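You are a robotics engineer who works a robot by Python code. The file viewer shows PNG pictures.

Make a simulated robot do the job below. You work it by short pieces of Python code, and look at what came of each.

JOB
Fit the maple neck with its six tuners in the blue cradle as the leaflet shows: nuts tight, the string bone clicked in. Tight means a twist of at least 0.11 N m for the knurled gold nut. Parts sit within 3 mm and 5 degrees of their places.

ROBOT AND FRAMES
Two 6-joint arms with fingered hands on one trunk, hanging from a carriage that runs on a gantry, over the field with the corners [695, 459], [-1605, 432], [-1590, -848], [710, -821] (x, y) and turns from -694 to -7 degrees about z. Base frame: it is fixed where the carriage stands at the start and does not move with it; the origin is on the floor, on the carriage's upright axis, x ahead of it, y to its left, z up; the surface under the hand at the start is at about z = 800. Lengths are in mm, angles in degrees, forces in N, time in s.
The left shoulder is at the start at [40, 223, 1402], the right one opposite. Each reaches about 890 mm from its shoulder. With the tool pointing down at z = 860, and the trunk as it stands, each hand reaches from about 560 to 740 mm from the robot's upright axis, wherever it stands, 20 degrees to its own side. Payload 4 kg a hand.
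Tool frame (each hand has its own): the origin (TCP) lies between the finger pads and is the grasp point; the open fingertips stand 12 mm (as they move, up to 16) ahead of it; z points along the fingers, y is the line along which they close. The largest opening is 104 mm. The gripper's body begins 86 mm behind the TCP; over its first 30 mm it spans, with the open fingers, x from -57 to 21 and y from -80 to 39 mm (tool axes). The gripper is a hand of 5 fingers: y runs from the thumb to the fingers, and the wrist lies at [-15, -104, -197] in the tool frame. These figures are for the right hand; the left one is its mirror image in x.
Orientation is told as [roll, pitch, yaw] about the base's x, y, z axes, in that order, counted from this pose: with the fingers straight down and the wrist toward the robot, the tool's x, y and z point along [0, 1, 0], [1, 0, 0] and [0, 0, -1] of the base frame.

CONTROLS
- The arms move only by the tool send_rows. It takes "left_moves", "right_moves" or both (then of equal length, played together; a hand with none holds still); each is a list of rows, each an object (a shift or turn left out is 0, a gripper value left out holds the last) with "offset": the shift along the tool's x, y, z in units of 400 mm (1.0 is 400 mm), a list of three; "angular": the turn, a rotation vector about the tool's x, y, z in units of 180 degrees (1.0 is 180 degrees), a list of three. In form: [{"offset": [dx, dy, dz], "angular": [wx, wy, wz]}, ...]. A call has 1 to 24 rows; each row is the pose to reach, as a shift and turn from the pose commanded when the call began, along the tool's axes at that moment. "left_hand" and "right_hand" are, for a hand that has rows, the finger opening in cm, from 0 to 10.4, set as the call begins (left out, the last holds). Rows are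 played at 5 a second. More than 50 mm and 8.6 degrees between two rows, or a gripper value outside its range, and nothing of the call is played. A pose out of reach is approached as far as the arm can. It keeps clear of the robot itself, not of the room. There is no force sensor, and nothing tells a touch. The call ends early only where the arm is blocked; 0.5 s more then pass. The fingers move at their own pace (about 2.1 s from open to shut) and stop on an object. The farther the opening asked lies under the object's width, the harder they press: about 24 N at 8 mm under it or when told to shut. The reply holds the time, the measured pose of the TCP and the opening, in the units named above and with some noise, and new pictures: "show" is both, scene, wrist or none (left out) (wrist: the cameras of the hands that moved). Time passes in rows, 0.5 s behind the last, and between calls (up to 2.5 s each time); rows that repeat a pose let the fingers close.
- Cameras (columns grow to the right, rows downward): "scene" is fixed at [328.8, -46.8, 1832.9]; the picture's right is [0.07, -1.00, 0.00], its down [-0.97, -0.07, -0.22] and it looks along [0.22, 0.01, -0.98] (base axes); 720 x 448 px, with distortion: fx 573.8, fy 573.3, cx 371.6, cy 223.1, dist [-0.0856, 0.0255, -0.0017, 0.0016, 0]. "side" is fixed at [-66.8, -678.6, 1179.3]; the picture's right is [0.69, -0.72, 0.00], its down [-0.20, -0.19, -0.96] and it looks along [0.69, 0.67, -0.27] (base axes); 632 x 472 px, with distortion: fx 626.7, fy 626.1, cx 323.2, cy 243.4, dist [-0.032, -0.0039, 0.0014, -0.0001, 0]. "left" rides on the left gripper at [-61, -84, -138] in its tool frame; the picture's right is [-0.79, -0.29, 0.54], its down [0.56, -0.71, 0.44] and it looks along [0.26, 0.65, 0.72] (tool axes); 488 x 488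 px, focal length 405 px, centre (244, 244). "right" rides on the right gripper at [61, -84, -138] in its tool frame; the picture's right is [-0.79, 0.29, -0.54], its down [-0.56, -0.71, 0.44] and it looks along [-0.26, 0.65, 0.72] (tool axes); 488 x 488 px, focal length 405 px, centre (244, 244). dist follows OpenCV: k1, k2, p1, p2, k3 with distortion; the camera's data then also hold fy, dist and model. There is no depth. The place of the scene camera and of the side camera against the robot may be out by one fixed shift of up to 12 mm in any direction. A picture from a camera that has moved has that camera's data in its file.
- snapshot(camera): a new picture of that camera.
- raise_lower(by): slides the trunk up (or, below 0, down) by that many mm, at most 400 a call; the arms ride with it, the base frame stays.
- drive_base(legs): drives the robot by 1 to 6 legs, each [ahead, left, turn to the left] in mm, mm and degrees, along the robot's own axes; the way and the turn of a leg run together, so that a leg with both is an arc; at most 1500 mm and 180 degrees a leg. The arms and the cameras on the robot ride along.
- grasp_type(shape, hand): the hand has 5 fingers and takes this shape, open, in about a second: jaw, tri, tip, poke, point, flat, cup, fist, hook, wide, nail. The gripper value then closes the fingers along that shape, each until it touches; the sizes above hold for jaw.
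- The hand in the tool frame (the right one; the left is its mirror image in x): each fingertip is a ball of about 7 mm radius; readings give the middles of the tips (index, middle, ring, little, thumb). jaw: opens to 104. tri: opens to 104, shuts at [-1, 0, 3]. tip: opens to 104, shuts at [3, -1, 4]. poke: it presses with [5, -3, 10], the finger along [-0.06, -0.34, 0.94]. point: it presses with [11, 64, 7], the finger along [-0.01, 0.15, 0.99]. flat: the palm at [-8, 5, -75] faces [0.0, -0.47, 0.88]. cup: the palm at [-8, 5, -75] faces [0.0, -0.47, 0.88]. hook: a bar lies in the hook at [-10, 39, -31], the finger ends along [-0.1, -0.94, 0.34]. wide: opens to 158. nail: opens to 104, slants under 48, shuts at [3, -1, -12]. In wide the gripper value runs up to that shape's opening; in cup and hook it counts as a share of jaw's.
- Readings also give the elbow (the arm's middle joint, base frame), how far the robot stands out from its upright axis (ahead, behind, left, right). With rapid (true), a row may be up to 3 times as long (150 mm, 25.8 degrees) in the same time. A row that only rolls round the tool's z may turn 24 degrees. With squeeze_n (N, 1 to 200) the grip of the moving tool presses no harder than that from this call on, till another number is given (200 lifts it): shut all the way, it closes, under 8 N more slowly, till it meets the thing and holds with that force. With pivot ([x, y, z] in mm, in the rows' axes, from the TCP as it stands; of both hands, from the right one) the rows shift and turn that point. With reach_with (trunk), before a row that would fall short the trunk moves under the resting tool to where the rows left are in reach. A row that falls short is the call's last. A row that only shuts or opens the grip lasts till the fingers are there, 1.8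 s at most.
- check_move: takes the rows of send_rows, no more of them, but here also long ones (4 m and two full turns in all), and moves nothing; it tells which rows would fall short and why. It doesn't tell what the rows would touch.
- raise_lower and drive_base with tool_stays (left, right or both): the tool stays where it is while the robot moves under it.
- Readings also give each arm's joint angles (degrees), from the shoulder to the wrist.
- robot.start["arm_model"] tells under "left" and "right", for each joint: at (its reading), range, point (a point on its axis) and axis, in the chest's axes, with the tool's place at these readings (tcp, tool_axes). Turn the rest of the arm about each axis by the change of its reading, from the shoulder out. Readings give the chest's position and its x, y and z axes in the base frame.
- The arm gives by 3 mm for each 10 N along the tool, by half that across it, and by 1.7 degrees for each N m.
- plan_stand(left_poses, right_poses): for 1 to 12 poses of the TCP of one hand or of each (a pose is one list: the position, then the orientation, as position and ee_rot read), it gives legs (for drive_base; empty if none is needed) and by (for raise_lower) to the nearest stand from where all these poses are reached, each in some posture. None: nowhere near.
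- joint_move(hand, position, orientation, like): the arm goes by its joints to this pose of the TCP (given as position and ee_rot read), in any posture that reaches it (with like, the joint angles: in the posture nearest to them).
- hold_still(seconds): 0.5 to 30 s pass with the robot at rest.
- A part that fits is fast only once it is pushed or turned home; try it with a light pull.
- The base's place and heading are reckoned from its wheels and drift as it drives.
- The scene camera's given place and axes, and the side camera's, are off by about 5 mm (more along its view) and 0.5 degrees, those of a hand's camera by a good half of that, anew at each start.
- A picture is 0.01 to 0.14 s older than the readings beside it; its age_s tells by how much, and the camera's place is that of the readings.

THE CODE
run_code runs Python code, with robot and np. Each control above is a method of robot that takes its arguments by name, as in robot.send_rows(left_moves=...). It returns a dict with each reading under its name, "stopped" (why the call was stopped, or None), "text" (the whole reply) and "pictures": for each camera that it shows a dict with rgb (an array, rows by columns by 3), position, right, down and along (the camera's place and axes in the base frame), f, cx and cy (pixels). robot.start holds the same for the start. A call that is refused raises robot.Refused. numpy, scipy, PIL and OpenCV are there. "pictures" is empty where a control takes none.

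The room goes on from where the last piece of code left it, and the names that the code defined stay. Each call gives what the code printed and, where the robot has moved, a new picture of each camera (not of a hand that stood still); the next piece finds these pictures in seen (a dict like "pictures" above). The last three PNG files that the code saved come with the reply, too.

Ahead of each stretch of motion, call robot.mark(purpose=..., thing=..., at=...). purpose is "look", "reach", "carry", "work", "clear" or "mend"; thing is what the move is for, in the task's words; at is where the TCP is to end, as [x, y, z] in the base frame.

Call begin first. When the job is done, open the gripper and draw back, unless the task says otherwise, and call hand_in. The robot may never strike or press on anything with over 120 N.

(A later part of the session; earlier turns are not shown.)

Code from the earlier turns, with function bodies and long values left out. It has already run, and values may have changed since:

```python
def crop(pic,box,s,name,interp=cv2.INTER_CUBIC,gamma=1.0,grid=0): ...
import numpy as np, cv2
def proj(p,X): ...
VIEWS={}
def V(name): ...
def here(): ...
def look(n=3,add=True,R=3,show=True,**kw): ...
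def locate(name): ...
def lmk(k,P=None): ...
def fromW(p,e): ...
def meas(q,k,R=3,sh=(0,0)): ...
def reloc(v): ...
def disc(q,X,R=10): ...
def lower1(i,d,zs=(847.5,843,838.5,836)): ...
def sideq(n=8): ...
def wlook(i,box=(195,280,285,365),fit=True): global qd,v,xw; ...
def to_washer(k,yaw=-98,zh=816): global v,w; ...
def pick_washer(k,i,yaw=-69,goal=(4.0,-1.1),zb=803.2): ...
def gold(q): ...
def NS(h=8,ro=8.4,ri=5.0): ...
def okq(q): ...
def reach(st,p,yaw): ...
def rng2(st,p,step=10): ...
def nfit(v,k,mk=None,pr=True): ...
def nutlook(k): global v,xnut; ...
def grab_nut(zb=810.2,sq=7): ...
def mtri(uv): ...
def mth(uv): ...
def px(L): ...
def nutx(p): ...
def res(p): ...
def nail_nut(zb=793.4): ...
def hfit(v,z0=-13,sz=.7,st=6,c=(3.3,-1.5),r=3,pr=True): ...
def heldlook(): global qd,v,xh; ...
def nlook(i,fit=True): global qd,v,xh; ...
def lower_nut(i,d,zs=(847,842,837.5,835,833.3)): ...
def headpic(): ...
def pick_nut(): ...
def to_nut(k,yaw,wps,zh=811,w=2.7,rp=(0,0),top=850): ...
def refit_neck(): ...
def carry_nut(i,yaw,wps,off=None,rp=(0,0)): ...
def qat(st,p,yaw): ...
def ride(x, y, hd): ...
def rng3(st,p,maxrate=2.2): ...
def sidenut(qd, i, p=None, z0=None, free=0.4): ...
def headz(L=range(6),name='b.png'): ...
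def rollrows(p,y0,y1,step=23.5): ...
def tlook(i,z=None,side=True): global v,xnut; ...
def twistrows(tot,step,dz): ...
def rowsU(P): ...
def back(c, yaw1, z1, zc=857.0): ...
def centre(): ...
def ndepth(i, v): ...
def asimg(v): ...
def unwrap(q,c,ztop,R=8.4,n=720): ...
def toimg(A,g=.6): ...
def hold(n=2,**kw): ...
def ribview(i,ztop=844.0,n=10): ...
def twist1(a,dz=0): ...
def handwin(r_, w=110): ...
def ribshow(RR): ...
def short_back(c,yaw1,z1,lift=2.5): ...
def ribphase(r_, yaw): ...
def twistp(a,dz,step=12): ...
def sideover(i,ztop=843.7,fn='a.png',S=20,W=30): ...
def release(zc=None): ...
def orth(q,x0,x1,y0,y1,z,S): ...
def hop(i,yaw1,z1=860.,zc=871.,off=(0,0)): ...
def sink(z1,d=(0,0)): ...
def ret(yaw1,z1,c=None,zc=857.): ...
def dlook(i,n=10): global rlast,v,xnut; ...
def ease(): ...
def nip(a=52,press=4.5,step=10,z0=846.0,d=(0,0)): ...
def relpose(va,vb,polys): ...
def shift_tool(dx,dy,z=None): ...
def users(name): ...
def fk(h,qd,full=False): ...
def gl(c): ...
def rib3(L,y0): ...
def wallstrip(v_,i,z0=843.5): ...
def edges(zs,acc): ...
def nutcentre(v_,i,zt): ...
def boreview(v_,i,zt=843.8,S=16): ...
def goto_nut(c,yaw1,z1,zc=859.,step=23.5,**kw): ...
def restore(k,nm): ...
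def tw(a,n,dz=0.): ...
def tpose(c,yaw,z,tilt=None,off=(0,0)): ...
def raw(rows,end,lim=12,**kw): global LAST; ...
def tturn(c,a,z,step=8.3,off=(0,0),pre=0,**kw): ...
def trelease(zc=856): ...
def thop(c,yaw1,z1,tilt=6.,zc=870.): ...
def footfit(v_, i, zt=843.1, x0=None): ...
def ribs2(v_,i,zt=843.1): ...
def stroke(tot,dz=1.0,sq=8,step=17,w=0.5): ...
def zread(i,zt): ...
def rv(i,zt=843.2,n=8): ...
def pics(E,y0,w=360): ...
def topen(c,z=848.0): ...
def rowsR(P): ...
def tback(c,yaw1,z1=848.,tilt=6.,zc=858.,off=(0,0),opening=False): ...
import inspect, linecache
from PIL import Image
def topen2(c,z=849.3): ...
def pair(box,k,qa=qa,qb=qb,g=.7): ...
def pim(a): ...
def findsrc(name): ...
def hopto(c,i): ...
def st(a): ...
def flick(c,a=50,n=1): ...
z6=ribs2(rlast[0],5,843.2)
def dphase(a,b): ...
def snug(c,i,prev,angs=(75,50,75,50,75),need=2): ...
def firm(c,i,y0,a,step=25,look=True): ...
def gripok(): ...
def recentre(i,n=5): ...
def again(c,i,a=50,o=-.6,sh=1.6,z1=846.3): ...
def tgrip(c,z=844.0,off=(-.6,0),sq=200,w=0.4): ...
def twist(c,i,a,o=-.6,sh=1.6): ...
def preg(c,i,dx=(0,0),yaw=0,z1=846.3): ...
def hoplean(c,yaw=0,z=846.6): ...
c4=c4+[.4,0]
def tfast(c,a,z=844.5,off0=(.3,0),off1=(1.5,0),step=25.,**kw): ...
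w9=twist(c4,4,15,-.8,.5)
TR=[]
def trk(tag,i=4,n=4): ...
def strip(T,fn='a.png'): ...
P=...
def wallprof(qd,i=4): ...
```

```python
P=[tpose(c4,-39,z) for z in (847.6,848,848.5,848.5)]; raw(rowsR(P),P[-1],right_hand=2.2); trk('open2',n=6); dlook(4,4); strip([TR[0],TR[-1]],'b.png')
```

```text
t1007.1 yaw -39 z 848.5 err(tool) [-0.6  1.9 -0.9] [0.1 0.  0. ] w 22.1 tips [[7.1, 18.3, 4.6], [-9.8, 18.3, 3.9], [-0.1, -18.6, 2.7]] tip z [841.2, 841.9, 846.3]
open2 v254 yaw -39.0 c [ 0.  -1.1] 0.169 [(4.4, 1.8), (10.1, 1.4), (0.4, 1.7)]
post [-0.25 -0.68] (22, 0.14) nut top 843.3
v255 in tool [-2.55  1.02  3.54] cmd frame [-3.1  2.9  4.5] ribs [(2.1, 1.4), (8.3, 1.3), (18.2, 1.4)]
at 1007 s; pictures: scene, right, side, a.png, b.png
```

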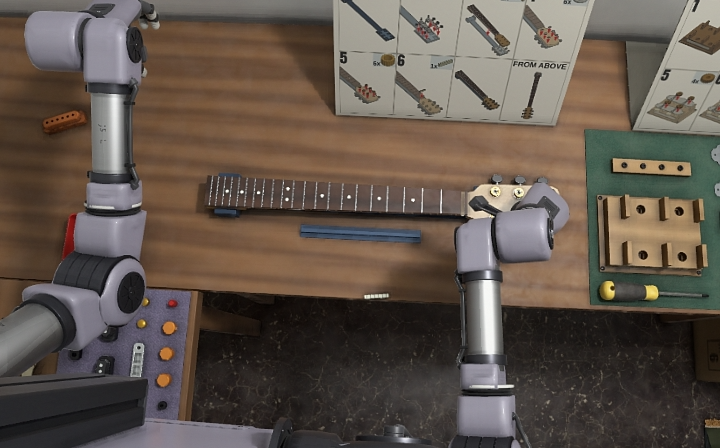

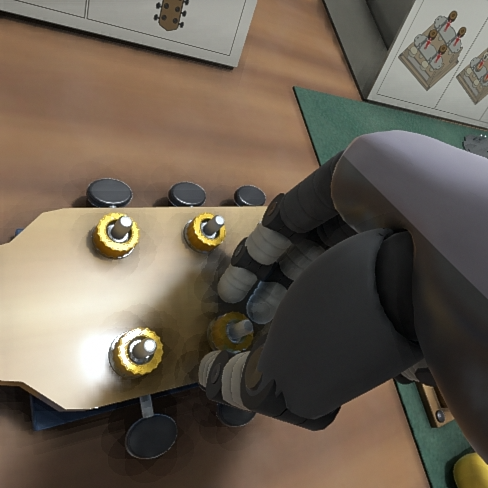

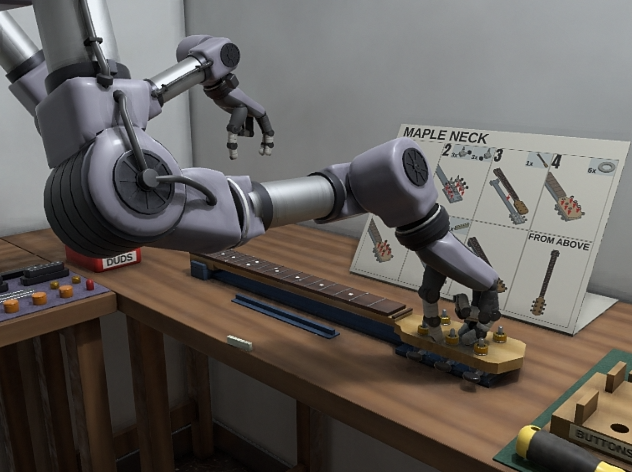

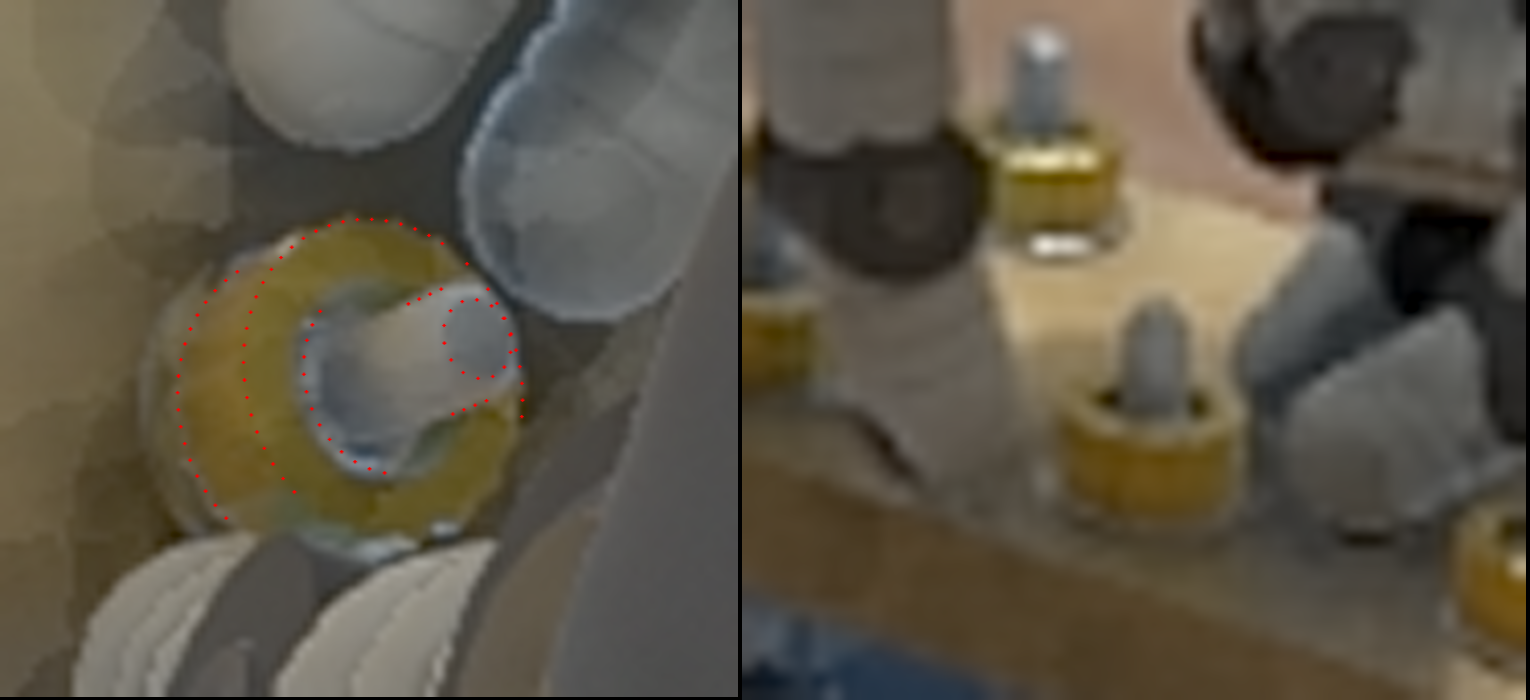

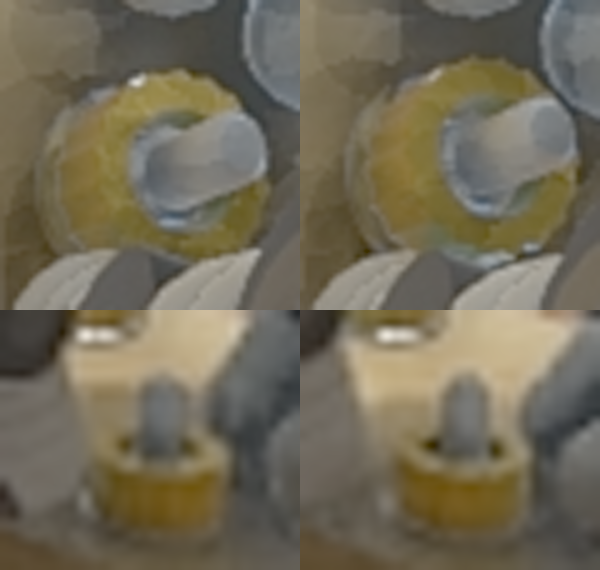

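```python
k0=[k for k in VIEWS if k[0]=='v']; print(VIEWS[k0[20]].keys()); print({k:(v_ if not hasattr(v_,'shape') or np.size(v_)<10 else '..') for k,v_ in VIEWS[k0[20]].items() if k not in('p','pic')}.keys())
for k in k0[:135]:
    W=VIEWS[k]; c=W.get('cmd'); print(k,None if c is None else np.round(c).astype(int).tolist(),end=' | ')
```

```text
dict_keys(['position', 'right', 'down', 'along', 'f', 'cx', 'cy', 'age_s', 'rgb', 'tcp', 'rot', 'cmd', 'cam', 'stand'])
dict_keys(['position', 'right', 'down', 'along', 'f', 'cx', 'cy', 'age_s', 'rgb', 'tcp', 'rot', 'cmd', 'cam', 'stand'])
v1 [468, -73, 862, 0, 0, 10] | v2 [468, -73, 826, 0, 0, 10] | v3 [621, -334, 841, 0, -2, -55] | v4 [623, -333, 838, -2, -4, -52] | v5 [623, -333, 833, -2, -4, -52] | v6 [547, -390, 826, 0, 0, -135] | v7 [547, -390, 826, 0, 0, -135] | v8 [614, -407, 862, 0, 0, -125] | v9 [613, -407, 826, 0, 0, -125] | v10 [613, -407, 826, 0, 0, -125] | v11 [615, -411, 826, 0, 0, -125] | v12 [614, -248, 840, -1, -3, 52] | v13 [616, -249, 839, -2, -3, 54] | v14 [616, -250, 834, -2, -3, 54] | v15 [617, -249, 834, -2, -3, 55] | v16 [618, -248, 831, -4, 5, 55] | v17 [618, -249, 836, -4, 5, 55] | v18 [618, -249, 831, -4, 5, 55] | v19 [470, -322, 862, 0, 0, -43] | v20 [469, -323, 826, 0, 0, -43] | v21 [471, -323, 826, 0, 0, -43] | v22 [616, -290, 840, -2, -2, 54] | v23 [618, -291, 838, -3, -2, 58] | v24 [618, -290, 833, -3, -2, 58] | v25 [618, -289, 832, -3, -2, 58] | v26 [618, -287, 835, -3, -2, 58] | v27 [526, -210, 862, 0, 0, 52] | v28 [527, -210, 828, 0, 0, 52] | v29 [527, -210, 828, 0, 0, 52] | v30 [573, -330, 844, -1, 8, 42] | v31 [573, -330, 837, 0, 2, 45] | v32 [572, -331, 835, -1, -1, 46] | v33 [504, -158, 862, 0, 0, 42] | v34 [505, -158, 827, 0, 0, 42] | v35 [505, -157, 827, 0, 0, 42] | v36 [572, -289, 844,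 1, 7, 54] | v37 [569, -290, 835, -3, -2, 60] | v38 [479, -111, 862, 0, 0, 42] | v39 [480, -110, 827, 0, 0, 42] | v40 [479, -111, 827, 0, 0, 42] | v41 [570, -247, 844, -2, 6, 44] | v42 [570, -248, 833, -3, -1, 43] | v43 [712, -173, 868, 0, 0, 1] | v45 [712, -173, 868, 0, 0, 1] | v47 [712, -173, 821, 0, 0, 1] | v48 [534, -103, 838, 0, 0, -97] | v49 [535, -103, 806, 0, 0, -98] | v50 [535, -103, 803, 0, 0, -98] | v51 [535, -103, 852, 0, 0, -98] | v52 [619, -335, 852, 0, 0, -60] | v53 [621, -336, 836, 0, 0, -60] | v54 [621, -336, 829, 0, 0, -60] | v55 [533, -67, 816, 0, 0, -98] | v56 [621, -294, 850, 0, 0, -60] | v57 [619, -295, 836, 0, 0, -60] | v58 [619, -295, 829, 0, 0, -60] | v59 [532, -31, 816, 0, 0, -98] | v60 [619, -253, 850, 0, 0, -60] | v61 [620, -253, 829, 0, 0, -60] | v62 [532, 5, 816, 0, 0, -98] | v63 [572, -336, 850, 0, 0, -69] | v64 [571, -337, 829, 0, 0, -69] | v65 [529, 48, 816, 0, 0, -98] | v66 [571, -295, 850, 0, 0, -69] | v67 [572, -296, 829, 0, 0, -69] | v68 [532, 86, 816, 0, 0, -96] | v69 [533, 86, 804, 0, 0, -96] | v70 [533, 86, 820, 0, 0, -96] | v71 [572, -255, 850, 0, 0, -69] | v72 [572, -254, 829, 0, 0, -69] | v73 [567, -229, 882, 0, 0, -58] | v74 [496, 159, 824, 0, 0, 55] | v75 [496, 159, 810, 0, 0, 55] | v76 [496, 159, 813, 0, 0, 55] | v77 [497, 159, 810, 0, 0, 55] | v78 [497, 159, 845, 0, 0, 55] | v79 [497, 159, 815, 0, 0, 55] | v80 [505, 166, 823, 0, 0, 55] | v81 [505, 154, 811, 0, 0, 48] | v82 [506, 154, 811, 0, 0, 48] | v83 [571, -336, 851, 0, 0, -69] | v84 [571, -336, 833, 0, 0, -69] | v85 [503, 250, 811, 0, 0, 90] | v86 [502, 248, 811, 0, 0, 90] | v87 [619, -336, 851, 0, 0, -60] | v88 [619, -336, 834, 0, 0, -60] | v89 [475, -7, 811, 0, 0, -60] | v90 [476, -6, 811, 0, 0, -60] | v91 [571, -295, 851, 0, 0, -60] | v92 [571, -295, 834, 0, 0, -60]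 | v93 [646, 20, 818, 0, 0, 85] | v94 [647, 19, 811, 0, 0, 85] | v95 [624, -296, 851, 0, 0, 20] | v96 [623, -295, 834, 0, 0, 20] | v97 [639, -87, 818, 3, 0, 86] | v98 [639, -87, 804, 3, 0, 86] | v99 [641, -86, 819, 3, 0, 86] | v100 [622, -252, 851, 3, 0, 24] | v101 [621, -251, 834, 3, 0, 24] | v102 [537, 135, 850, 0, 0, -85] | v103 [536, 135, 807, 0, 0, -85] | v104 [535, 134, 812, 0, 0, -85] | v105 [569, -254, 851, 0, 0, -60] | v106 [567, -255, 834, 0, 0, -60] | v107 [570, -255, 877, 0, 0, -60] | v108 [569, -250, 859, 0, 0, 105] | v109 [573, -249, 847, 0, 0, -60] | v110 [569, -250, 848, 0, 0, 105] | v111 [569, -250, 848, 0, 0, 105] | v112 [569, -250, 847, 0, 0, 105] | v113 [569, -250, 846, 0, 0, 105] | v114 [569, -250, 846, 0, 0, 105] | v115 [569, -250, 845, 0, 0, 105] | v116 [569, -249, 845, 0, 0, 75] | v117 [570, -248, 845, 0, 0, 63] | v118 [572, -248, 845, 0, 0, -7] | v119 [572, -248, 845, 0, 0, -7] | v120 [572, -248, 845, 0, 0, -7] | v121 [572, -249, 845, 0, 0, -37] | v122 [572, -249, 845, 0, 0, -37] | v123 [571, -251, 845, 0, 0, -5] | v124 [571, -251, 845, 0, 0, -5] | v125 [572, -251, 845, 0, 0, -40] | v126 [573, -252, 859, 0, 0, -40] | v127 [570, -249, 846, 0, 0, 55] | v128 [570, -249, 846, 0, 0, 55] | v129 [572, -249, 843, 0, 0, 0] | v130 [572, -249, 857, 0, 0, 0] | v131 [617, -250, 860, 0, 0, 105] | v132 [617, -250, 848, 0, 0, 105] | v133 [617, -250, 848, 0, 0, 105] | v134 [617, -250, 848, 0, 0, 105] | v135 [617, -250, 847, 0, 0, 105] | v136 [620, -247, 850, 0, 0, 5] | v137 [621, -248, 842, 0, 0, -47] |
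at 1007 s; pictures: none, as the robot has not moved
```

```python
prs=[('v3','v4'),('v12','v13'),('v22','v23'),('v30','v31'),('v91','v92')]
rows=[]
for k in (0,1):
    rows.append(np.hstack([np.asarray(pim(crop(V(p[k]),(130,270,290,430),2,None,gamma=.6))) for p in prs]))
rows.append(np.clip(128+(rows[1].astype(float)-rows[0])*2,0,255))
Image.fromarray(np.vstack(rows).astype(np.uint8)).save('a.png')
```

```text
at 1007 s; pictures: a.png
```

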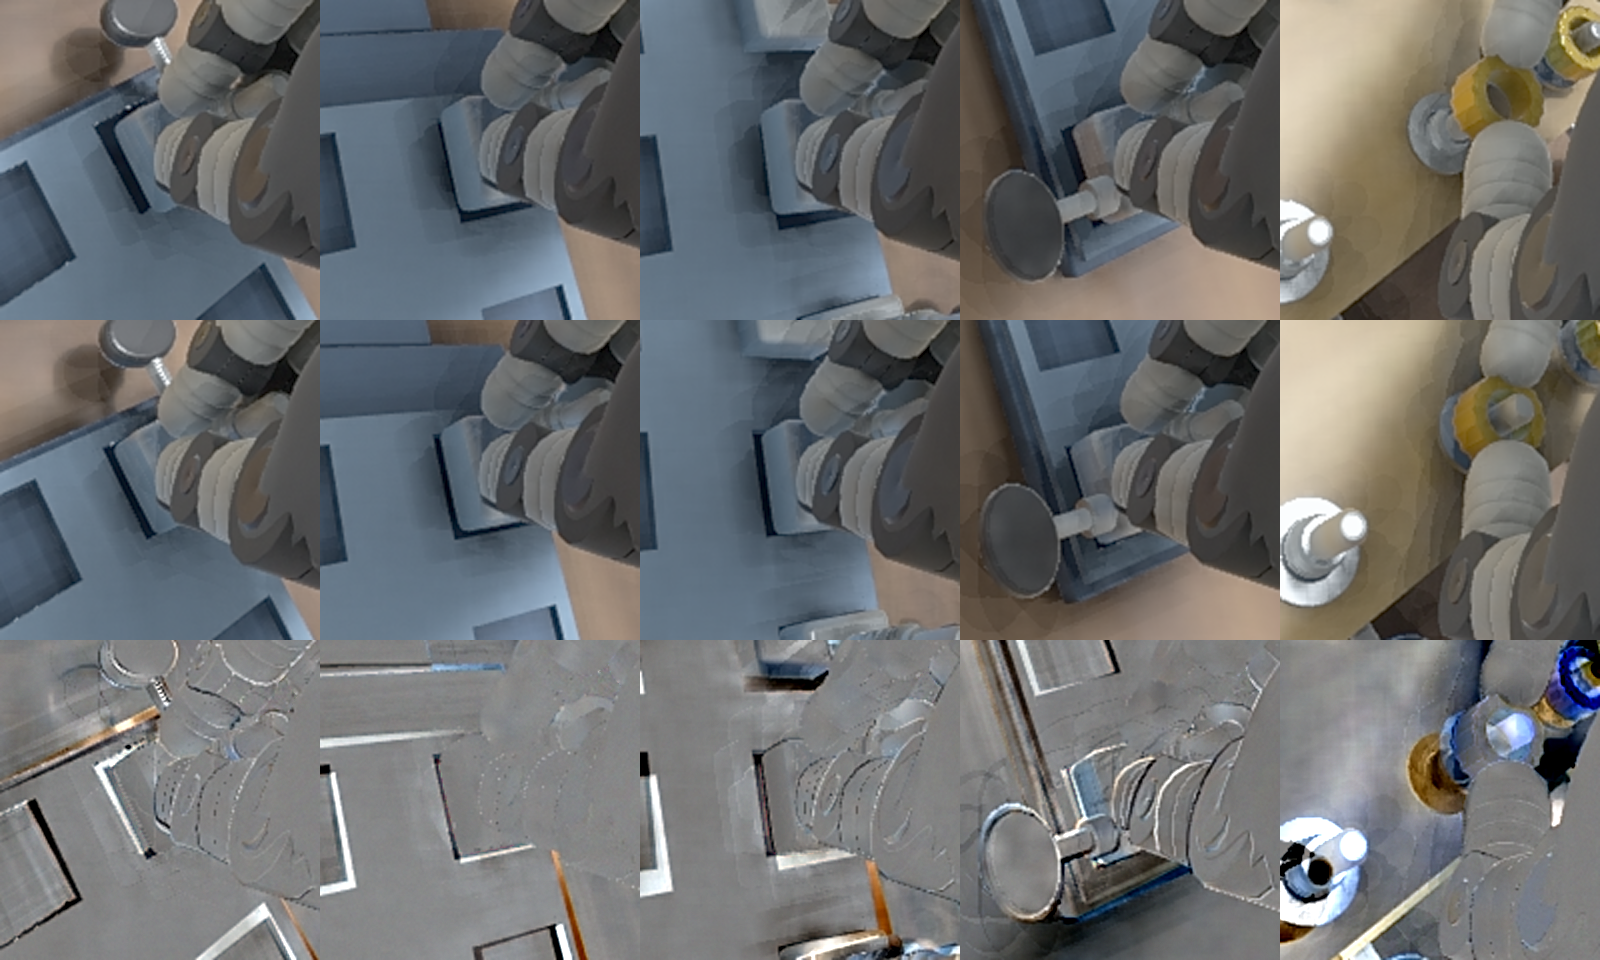

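```python
def swing(c,y1,o=-.6,z=847.0):
    g=here(); n=max(1,int(np.ceil(abs(y1-g[5])/8.2))); Y=np.linspace(g[5],y1,n+1)[1:]; Z=np.r_[[848.8]*(n-1),z]
    P=[tpose(c,y,zz,off=(o,0)) for y,zz in zip(Y,Z)]; return raw(rowsR(P),P[-1])
robot.mark(purpose="work",thing="knurled gold nut",at=[float(c4[0]),float(c4[1]),845])
swing(c4,0,-.8); w10=twist(c4,4,50,-.8,1.5); print('  >>> change',dphase(w9,w10))
```

```text
t1008.5 yaw 0 z 847.0 err(tool) [-1.1  1.9 -0.5] [-0.1 -0.3  0.1] w 21.9 tips [[7.1, 18.3, 4.6], [-9.8, 18.3, 3.9], [-0.1, -18.6, 2.7]] tip z [840.1, 840.8, 845.2]
t1009.7 yaw 0 z 844.0 err(tool) [-2.  -2.4  4.7] [0.  0.3 0.2] w 7.0 tips [[5.9, 10.9, 3.3], [-9.8, 6.8, 3.2], [0.8, -2.9, 0.0]] tip z [844.7, 845.1, 849.2]
grip collapsed
t1010.7 yaw 0 z 849.8 err(tool) [-0.7  0.  -1. ] [0.  0.2 0. ] w 22.1 tips [[6.9, 18.4, 4.0], [-10.2, 18.8, 3.7], [-0.5, -19.7, 2.5]] tip z [843.2, 843.5, 848.0]
Traceback (most recent call last):
  File "code321", line 5, in <module>
    swing(c4,0,-.8); w10=twist(c4,4,50,-.8,1.5); print('  >>> change',dphase(w9,w10))
                         ~~~~~^^^^^^^^^^^^^^^^^
  File "code308", line 9, in twist
    print('grip collapsed'); topen2(c,849.8); raise RuntimeError('grip')
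                                              ^^^^^^^^^^^^^^^^^^^^^^^^^^
RuntimeError: grip
at 1011 s; pictures: scene, right, side
```

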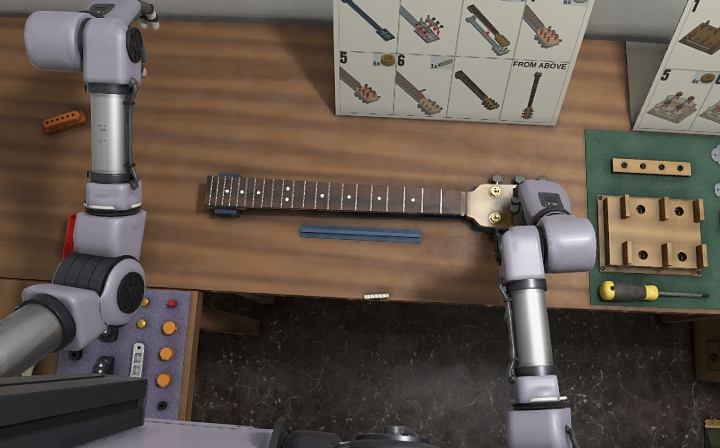

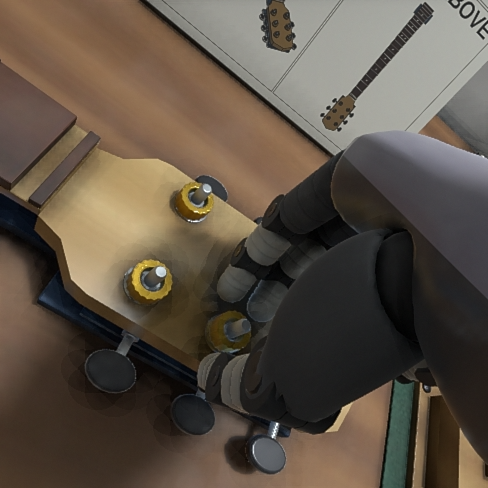

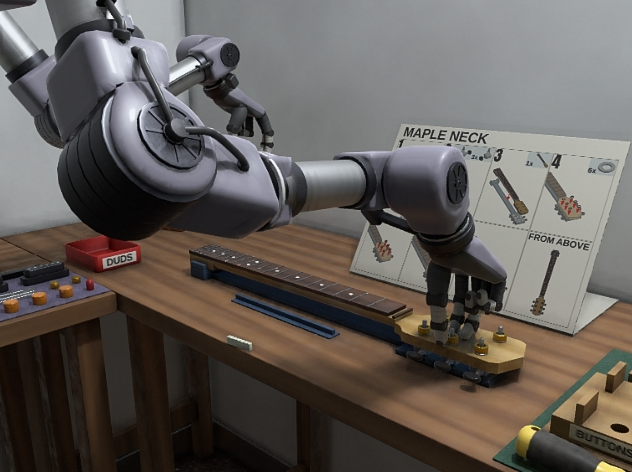

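```python
TILT=6.
def tgrip(c,z=844.5,off=(-.6,0),sq=200,w=0.4):
    g=here(); P=[tpose(c,g[5],zz,off=off) for zz in (847.3,846.8,845.8,z,z)]; return raw(rowsR(P),P[-1],right_hand=w,squeeze_n=sq)
def twist(c,i,a,o=-.6,sh=1.6):
    tgrip(c,off=(o,0))
    if not gripok():
        print('grip collapsed'); topen2(c,849.8); raise RuntimeError('grip')
    tfast(c,a,z=844.5,off0=(o,0),off1=(o+sh,0),step=25.2); topen2(c); dlook(i,6); return ribs2(rlast[0],i,843.1)
robot.mark(purpose="mend",thing="knurled gold nut",at=[float(c4[0]),float(c4[1]),845])
c4=lmk('q4')[:2]+[-.3,-.5]
P=[tpose(c4,0,847.5,off=(-.7,0))]; raw(rowsR(P),P[-1])
w10=twist(c4,4,50,-.7,1.3); print('  >>> change',dphase(w9,w10))
```

```text
t1011.3 yaw 0 z 847.5 err(tool) [-0.2  2.6  1.2] [-0.1  0.   0. ] w 22.7 tips [[6.9, 18.4, 4.1], [-10.2, 18.8, 3.7], [-0.5, -19.7, 2.5]] tip z [842.4, 842.8, 848.0]
t1013.8 yaw 0 z 844.5 err(tool) [-1.6  1.8  2.1] [-0.2  0.1  0. ] w 8.0 tips [[5.7, 6.8, 2.8], [-10.3, 8.4, 3.0], [0.1, -8.0, 1.0]] tip z [842.9, 842.5, 846.2]
t1014.7 yaw -50 z 844.5 err(tool) [4.5 1.8 3.9] [ 0.5 -0.1  0.4] w 6.0 tips [[6.0, 3.8, 1.5], [-10.0, 9.7, 4.0], [0.8, -7.8, 1.0]] tip z [846.3, 843.2, 848.0]
t1016.0 yaw -50 z 849.3 err(tool) [-0.1  0.6 -1.6] [-0.1  0.1  0. ] w 23.8 tips [[6.8, 17.6, 3.7], [-9.4, 18.7, 4.2], [0.4, -19.6, 3.6]] tip z [842.1, 841.5, 846.1]
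post [-0.41 -0.26] (24, 0.21) nut top 843.2
v256 in tool [-2.82  1.63  4.29] cmd frame [-2.9  2.2  5.9] ribs [(2.8, 1.1), (12.7, 0.6), (16.3, 1.3)]
v256 -50 nut [-0.2 -0.8] score 0.172 in tool [-3.   2.2  4.3] [(5.5, 1.3), (14.6, 0.5), (18.3, 0.9)]
  >>> change -0.6306003757568228
at 1016 s; pictures: scene, right, side, a.png
```

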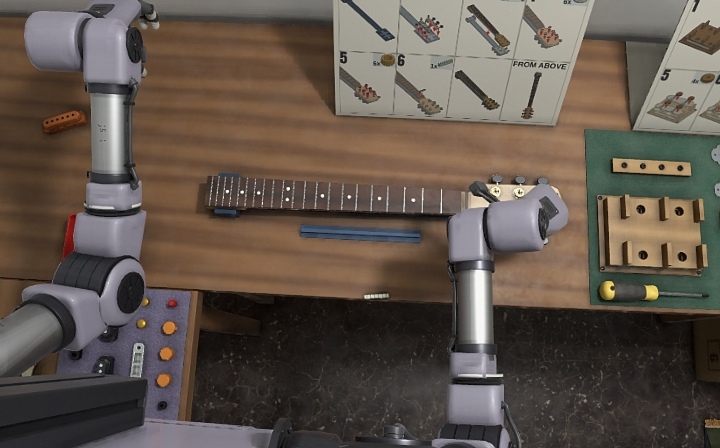

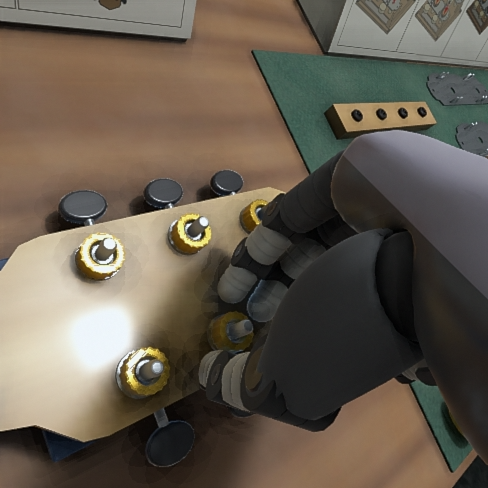

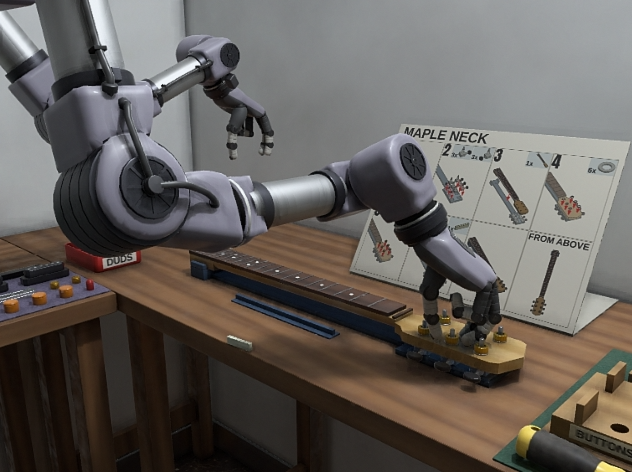

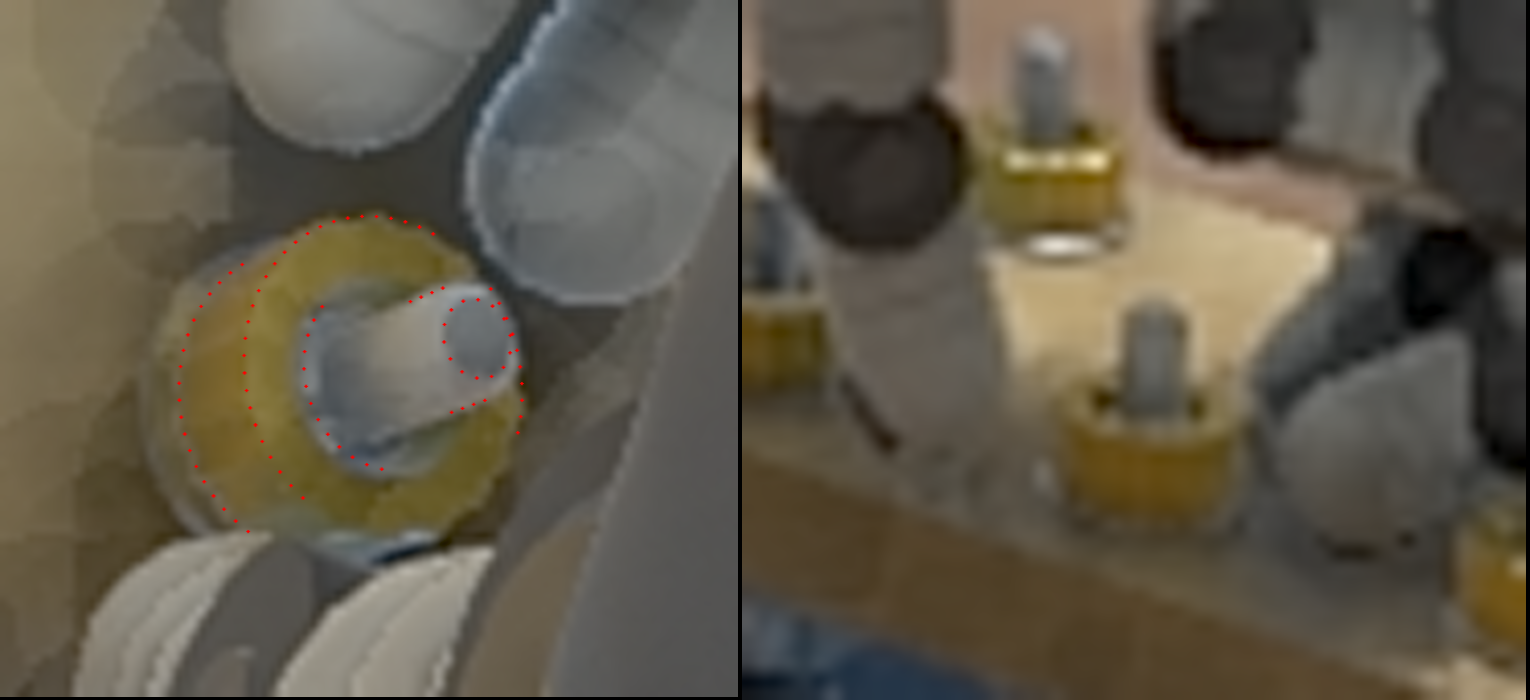

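```python
c5=lmk('q5')[:2]+[-.3,-.5]
hoplean(c5,0,847.5); c5,z7=recentre(5)
```

```text
t1018.1 yaw 0 z 847.5 err(tool) [-1.2  1.7 -0.2] [0.2 0.2 0.1] w 23.2 tips [[6.8, 17.6, 3.7], [-9.4, 18.7, 4.2], [0.1, -19.2, 3.2]] tip z [841.6, 841.0, 845.9]
post [-0.27 -0.91] (17, 0.14) nut top 842.9
v257 in tool [-2.23 -0.21  4.48] cmd frame [-3.4  1.5  4.7] ribs [(6.7, 1.8), (17.1, 1.0), (2.6, 2.0)]
v257 0 nut [ 0.3 -1. ] score 0.177 in tool [-2.3  0.3  4.2] [(10.3, 2.2), (18.3, 1.1), (5.6, 1.8)]
centre - post [ 0.3 -1.5]
at 1018 s; pictures: scene, right, side, a.png
```

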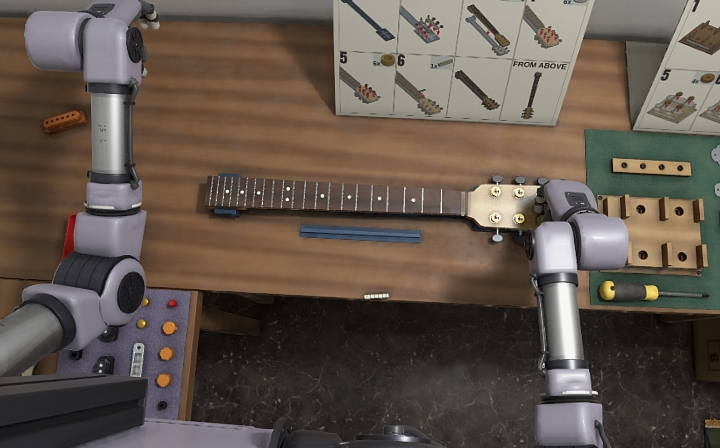

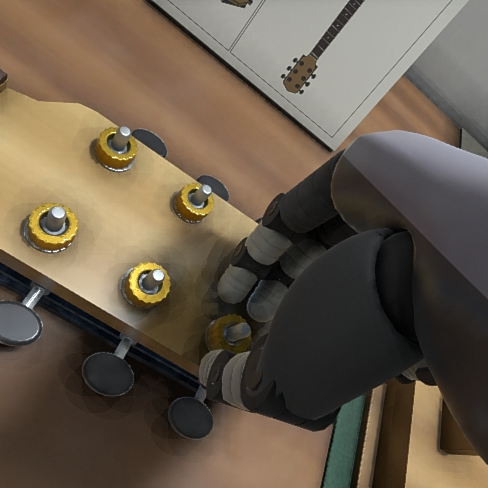

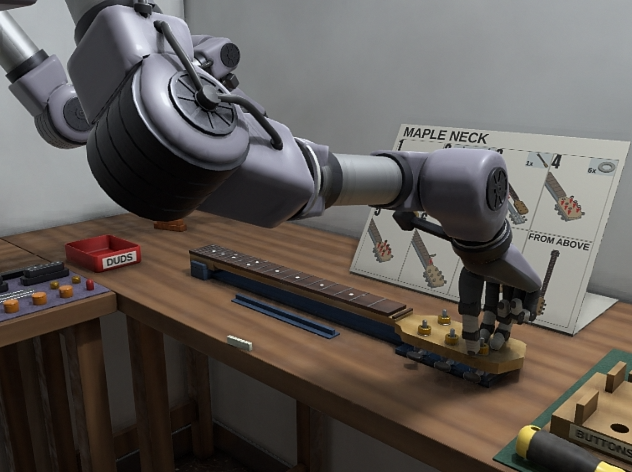

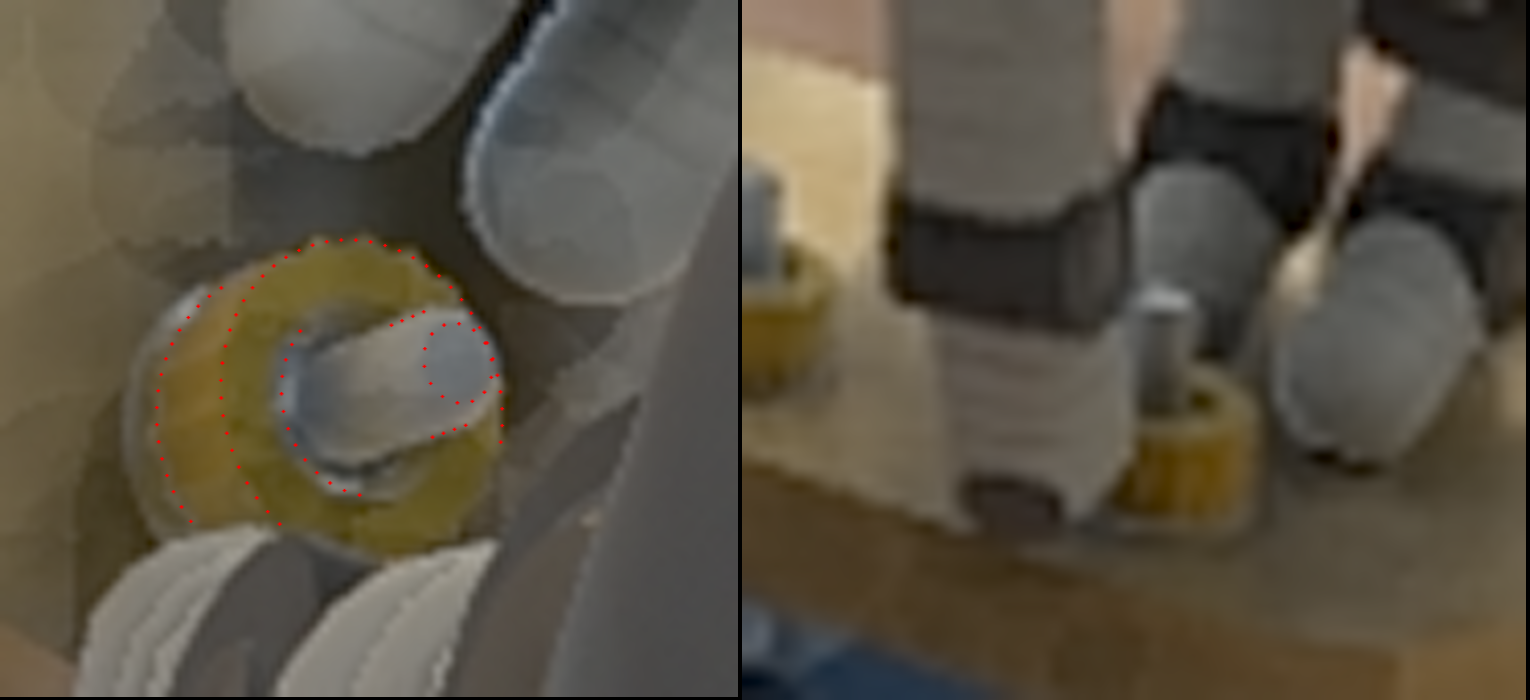

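```python
c5=c5+[-.4,.6]
z8=twist(c5,5,50,-.7,1.3); print('  >>> change',dphase(z6,z8))
```

```text
t1020.4 yaw 0 z 844.5 err(tool) [-1.6  0.1  2.7] [0.  0.2 0. ] w 6.8 tips [[6.5, 9.0, 3.4], [-9.2, 9.1, 3.7], [0.3, -7.4, 2.1]] tip z [842.9, 842.6, 845.9]
t1021.4 yaw -50 z 844.5 err(tool) [-0.7  2.   3. ] [-0.1  0.   0.3] w 5.7 tips [[5.9, 8.5, 3.2], [-10.1, 8.6, 3.0], [-2.7, -6.2, 1.3]] tip z [843.2, 843.4, 846.7]
t1022.7 yaw -50 z 849.3 err(tool) [-2.4  0.7 -0.7] [-0.1  0.   0. ] w 23.8 tips [[6.5, 18.1, 3.7], [-10.2, 17.7, 4.0], [-0.3, -21.2, 3.2]] tip z [842.9, 842.7, 847.5]
post [-0.24 -0.68] (23, 0.17) nut top 842.9
v258 in tool [-1.42  0.55  4.54] cmd frame [-3.8  1.3  5.3] ribs [(19.9, 2.4), (6.1, 0.6), (18.1, 2.9)]
v258 -50 nut [-0.4 -0.4] score 0.206 in tool [-1.4  0.2  4.4] [(18.8, 1.9), (4.5, 0.5), (16.7, 2.8)]
  >>> change -6.333481709491587
at 1023 s; pictures: scene, right, side, a.png
```

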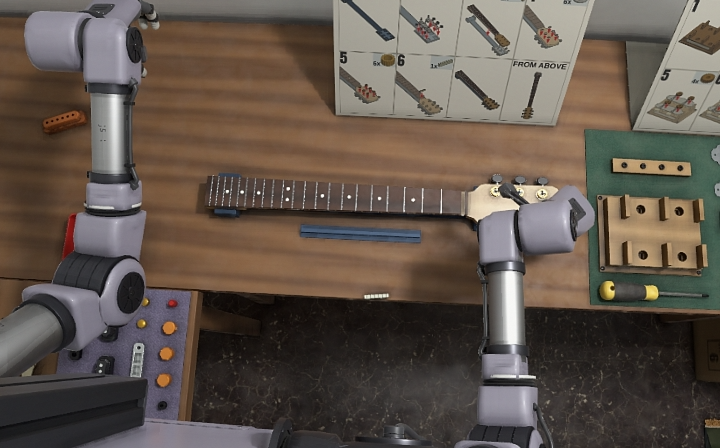

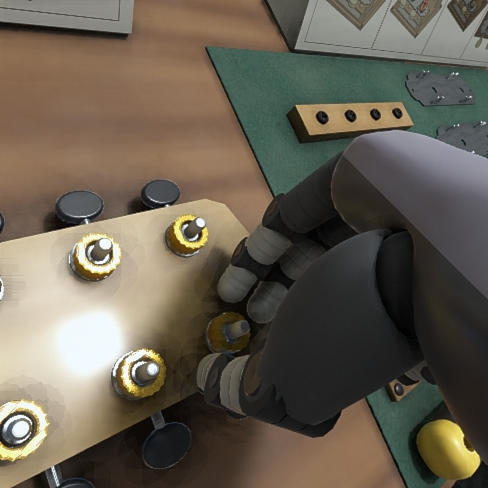

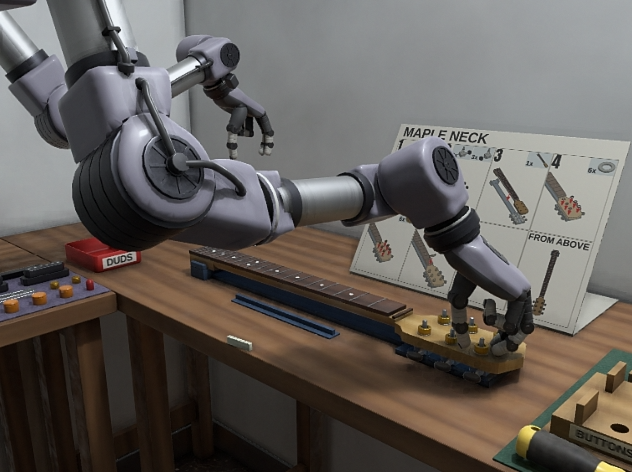

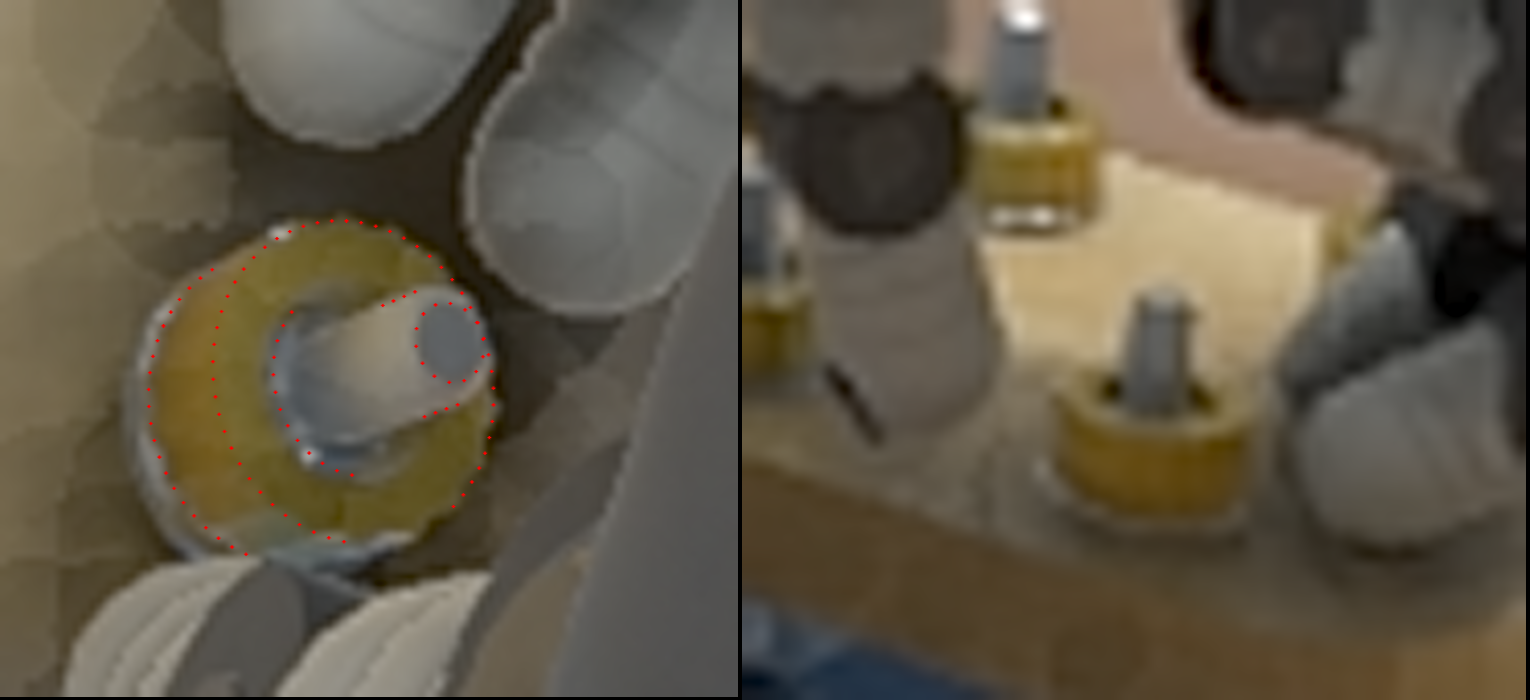

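```python
for n in ['ortho','crop','fixed','tri','onz','proj','fitr','drawr','score','look','addview','tcp_of','path','go','play','grip','chk','reach','rng3','rbox','place','fitsil','drawsil']:
    S=findsrc(n); print(S[-1][1] if S else '# none '+n)
```

```text
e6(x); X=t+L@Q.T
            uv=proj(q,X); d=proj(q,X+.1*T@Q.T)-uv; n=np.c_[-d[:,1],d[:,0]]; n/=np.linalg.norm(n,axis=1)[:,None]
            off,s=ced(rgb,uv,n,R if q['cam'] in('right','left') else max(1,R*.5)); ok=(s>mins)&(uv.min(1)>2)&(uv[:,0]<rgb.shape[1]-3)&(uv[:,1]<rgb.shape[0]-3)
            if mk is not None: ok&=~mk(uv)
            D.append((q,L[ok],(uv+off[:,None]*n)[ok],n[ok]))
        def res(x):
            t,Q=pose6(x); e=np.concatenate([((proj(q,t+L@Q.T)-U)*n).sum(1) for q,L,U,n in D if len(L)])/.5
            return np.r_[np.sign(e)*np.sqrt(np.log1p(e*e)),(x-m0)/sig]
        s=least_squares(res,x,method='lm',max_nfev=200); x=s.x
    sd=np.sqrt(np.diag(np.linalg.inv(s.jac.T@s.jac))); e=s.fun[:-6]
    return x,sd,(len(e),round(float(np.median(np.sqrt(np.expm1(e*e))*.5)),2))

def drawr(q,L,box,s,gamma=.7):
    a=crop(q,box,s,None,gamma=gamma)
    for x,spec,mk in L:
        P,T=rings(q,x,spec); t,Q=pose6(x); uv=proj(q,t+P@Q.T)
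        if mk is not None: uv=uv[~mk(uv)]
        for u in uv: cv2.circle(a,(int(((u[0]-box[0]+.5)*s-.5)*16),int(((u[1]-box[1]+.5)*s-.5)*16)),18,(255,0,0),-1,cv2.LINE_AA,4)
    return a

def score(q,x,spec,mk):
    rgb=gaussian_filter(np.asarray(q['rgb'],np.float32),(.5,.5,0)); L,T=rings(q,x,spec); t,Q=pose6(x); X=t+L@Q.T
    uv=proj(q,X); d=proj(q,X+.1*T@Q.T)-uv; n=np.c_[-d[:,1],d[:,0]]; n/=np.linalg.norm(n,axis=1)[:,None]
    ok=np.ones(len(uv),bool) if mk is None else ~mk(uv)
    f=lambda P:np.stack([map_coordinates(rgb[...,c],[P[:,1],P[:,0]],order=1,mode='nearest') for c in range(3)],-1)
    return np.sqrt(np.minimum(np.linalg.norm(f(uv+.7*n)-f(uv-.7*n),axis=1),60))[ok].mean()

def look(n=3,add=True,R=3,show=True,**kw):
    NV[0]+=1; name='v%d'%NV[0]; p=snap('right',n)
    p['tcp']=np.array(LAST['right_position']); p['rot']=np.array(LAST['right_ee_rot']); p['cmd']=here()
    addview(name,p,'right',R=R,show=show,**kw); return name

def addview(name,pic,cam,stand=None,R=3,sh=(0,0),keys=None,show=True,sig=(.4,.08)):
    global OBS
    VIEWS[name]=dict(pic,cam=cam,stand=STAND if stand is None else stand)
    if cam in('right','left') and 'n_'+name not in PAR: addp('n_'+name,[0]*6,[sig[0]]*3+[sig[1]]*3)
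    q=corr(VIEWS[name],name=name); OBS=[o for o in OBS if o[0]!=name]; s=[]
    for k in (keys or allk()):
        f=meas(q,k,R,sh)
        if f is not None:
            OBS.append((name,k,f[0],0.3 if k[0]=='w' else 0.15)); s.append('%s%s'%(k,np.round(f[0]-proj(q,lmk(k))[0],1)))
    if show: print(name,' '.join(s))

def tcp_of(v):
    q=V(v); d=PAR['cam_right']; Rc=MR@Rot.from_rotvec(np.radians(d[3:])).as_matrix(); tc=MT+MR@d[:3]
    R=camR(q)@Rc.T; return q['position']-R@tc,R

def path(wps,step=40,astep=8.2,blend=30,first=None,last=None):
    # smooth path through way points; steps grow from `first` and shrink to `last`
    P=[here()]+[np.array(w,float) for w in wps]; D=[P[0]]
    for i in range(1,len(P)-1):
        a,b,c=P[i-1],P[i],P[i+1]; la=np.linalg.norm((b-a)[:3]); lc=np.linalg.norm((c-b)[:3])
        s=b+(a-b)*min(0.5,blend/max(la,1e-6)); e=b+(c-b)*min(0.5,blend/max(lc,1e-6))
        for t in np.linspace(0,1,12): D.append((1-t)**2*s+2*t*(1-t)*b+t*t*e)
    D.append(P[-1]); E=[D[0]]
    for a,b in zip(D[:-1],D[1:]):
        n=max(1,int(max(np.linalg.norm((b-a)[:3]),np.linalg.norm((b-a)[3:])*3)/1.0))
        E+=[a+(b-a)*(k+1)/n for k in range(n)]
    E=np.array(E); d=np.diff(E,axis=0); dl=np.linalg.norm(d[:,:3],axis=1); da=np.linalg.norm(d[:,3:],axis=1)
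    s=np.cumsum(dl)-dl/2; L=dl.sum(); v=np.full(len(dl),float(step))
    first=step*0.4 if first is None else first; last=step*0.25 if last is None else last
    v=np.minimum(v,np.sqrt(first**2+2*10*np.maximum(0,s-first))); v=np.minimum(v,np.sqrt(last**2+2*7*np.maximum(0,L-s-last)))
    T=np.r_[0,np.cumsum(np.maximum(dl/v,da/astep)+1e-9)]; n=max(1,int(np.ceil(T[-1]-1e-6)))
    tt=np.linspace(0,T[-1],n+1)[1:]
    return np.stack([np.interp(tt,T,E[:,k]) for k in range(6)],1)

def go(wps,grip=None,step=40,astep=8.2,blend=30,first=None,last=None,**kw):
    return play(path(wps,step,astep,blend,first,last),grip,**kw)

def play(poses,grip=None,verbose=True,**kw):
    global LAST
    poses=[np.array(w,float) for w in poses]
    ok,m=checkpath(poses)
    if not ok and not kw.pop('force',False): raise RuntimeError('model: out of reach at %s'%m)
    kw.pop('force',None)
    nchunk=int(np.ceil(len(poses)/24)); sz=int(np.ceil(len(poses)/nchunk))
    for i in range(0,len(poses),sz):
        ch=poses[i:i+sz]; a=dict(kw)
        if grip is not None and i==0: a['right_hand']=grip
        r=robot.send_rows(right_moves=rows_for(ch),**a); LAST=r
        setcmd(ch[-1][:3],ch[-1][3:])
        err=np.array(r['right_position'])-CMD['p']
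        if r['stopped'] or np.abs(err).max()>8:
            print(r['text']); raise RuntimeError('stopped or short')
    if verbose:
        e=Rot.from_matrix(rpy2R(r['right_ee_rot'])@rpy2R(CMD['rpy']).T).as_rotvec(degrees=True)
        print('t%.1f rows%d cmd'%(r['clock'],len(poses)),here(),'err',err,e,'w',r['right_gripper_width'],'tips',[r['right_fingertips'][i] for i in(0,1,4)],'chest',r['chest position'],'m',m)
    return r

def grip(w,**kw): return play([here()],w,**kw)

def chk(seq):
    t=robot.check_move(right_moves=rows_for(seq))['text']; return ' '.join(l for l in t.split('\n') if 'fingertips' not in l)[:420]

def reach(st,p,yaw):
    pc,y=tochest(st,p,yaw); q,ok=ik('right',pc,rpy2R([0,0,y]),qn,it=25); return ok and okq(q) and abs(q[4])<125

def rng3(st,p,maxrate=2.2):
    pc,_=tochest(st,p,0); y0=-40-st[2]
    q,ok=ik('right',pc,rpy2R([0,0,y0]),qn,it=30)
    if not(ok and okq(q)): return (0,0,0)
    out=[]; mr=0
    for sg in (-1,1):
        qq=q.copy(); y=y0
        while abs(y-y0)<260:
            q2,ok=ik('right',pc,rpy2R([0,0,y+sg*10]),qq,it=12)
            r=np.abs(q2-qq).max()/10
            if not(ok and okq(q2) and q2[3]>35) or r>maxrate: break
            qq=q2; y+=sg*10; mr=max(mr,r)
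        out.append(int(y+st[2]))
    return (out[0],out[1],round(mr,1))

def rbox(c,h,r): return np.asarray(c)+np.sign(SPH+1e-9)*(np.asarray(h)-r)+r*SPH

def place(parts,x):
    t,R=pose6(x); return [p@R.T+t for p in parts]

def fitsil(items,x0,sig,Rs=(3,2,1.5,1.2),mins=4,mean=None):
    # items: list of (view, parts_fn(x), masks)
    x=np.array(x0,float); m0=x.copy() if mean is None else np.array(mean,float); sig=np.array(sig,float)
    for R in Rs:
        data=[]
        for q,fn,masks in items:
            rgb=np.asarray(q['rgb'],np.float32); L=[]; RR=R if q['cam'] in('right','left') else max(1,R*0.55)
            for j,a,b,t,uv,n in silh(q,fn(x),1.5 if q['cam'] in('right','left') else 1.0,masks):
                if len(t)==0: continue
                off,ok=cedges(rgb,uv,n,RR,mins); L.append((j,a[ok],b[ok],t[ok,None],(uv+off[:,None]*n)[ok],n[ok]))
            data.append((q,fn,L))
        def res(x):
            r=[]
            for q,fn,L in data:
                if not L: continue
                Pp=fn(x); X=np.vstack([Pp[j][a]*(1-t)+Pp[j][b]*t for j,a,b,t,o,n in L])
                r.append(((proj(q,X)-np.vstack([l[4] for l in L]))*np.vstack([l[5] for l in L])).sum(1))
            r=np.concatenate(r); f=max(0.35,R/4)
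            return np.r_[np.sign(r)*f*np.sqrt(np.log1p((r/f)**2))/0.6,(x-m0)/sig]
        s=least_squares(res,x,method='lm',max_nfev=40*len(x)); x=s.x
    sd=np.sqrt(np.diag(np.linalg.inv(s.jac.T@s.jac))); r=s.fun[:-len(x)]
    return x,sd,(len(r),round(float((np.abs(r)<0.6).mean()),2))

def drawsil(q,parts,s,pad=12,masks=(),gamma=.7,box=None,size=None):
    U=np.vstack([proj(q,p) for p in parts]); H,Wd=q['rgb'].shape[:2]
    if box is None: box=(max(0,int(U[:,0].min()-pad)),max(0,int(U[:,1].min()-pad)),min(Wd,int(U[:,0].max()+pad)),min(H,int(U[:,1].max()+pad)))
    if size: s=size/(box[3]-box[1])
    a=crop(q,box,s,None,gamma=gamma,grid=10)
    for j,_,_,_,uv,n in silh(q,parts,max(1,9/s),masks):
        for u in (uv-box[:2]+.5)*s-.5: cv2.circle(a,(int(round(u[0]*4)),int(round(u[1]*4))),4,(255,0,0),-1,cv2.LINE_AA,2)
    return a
at 1023 s; pictures: none, as the robot has not moved
```

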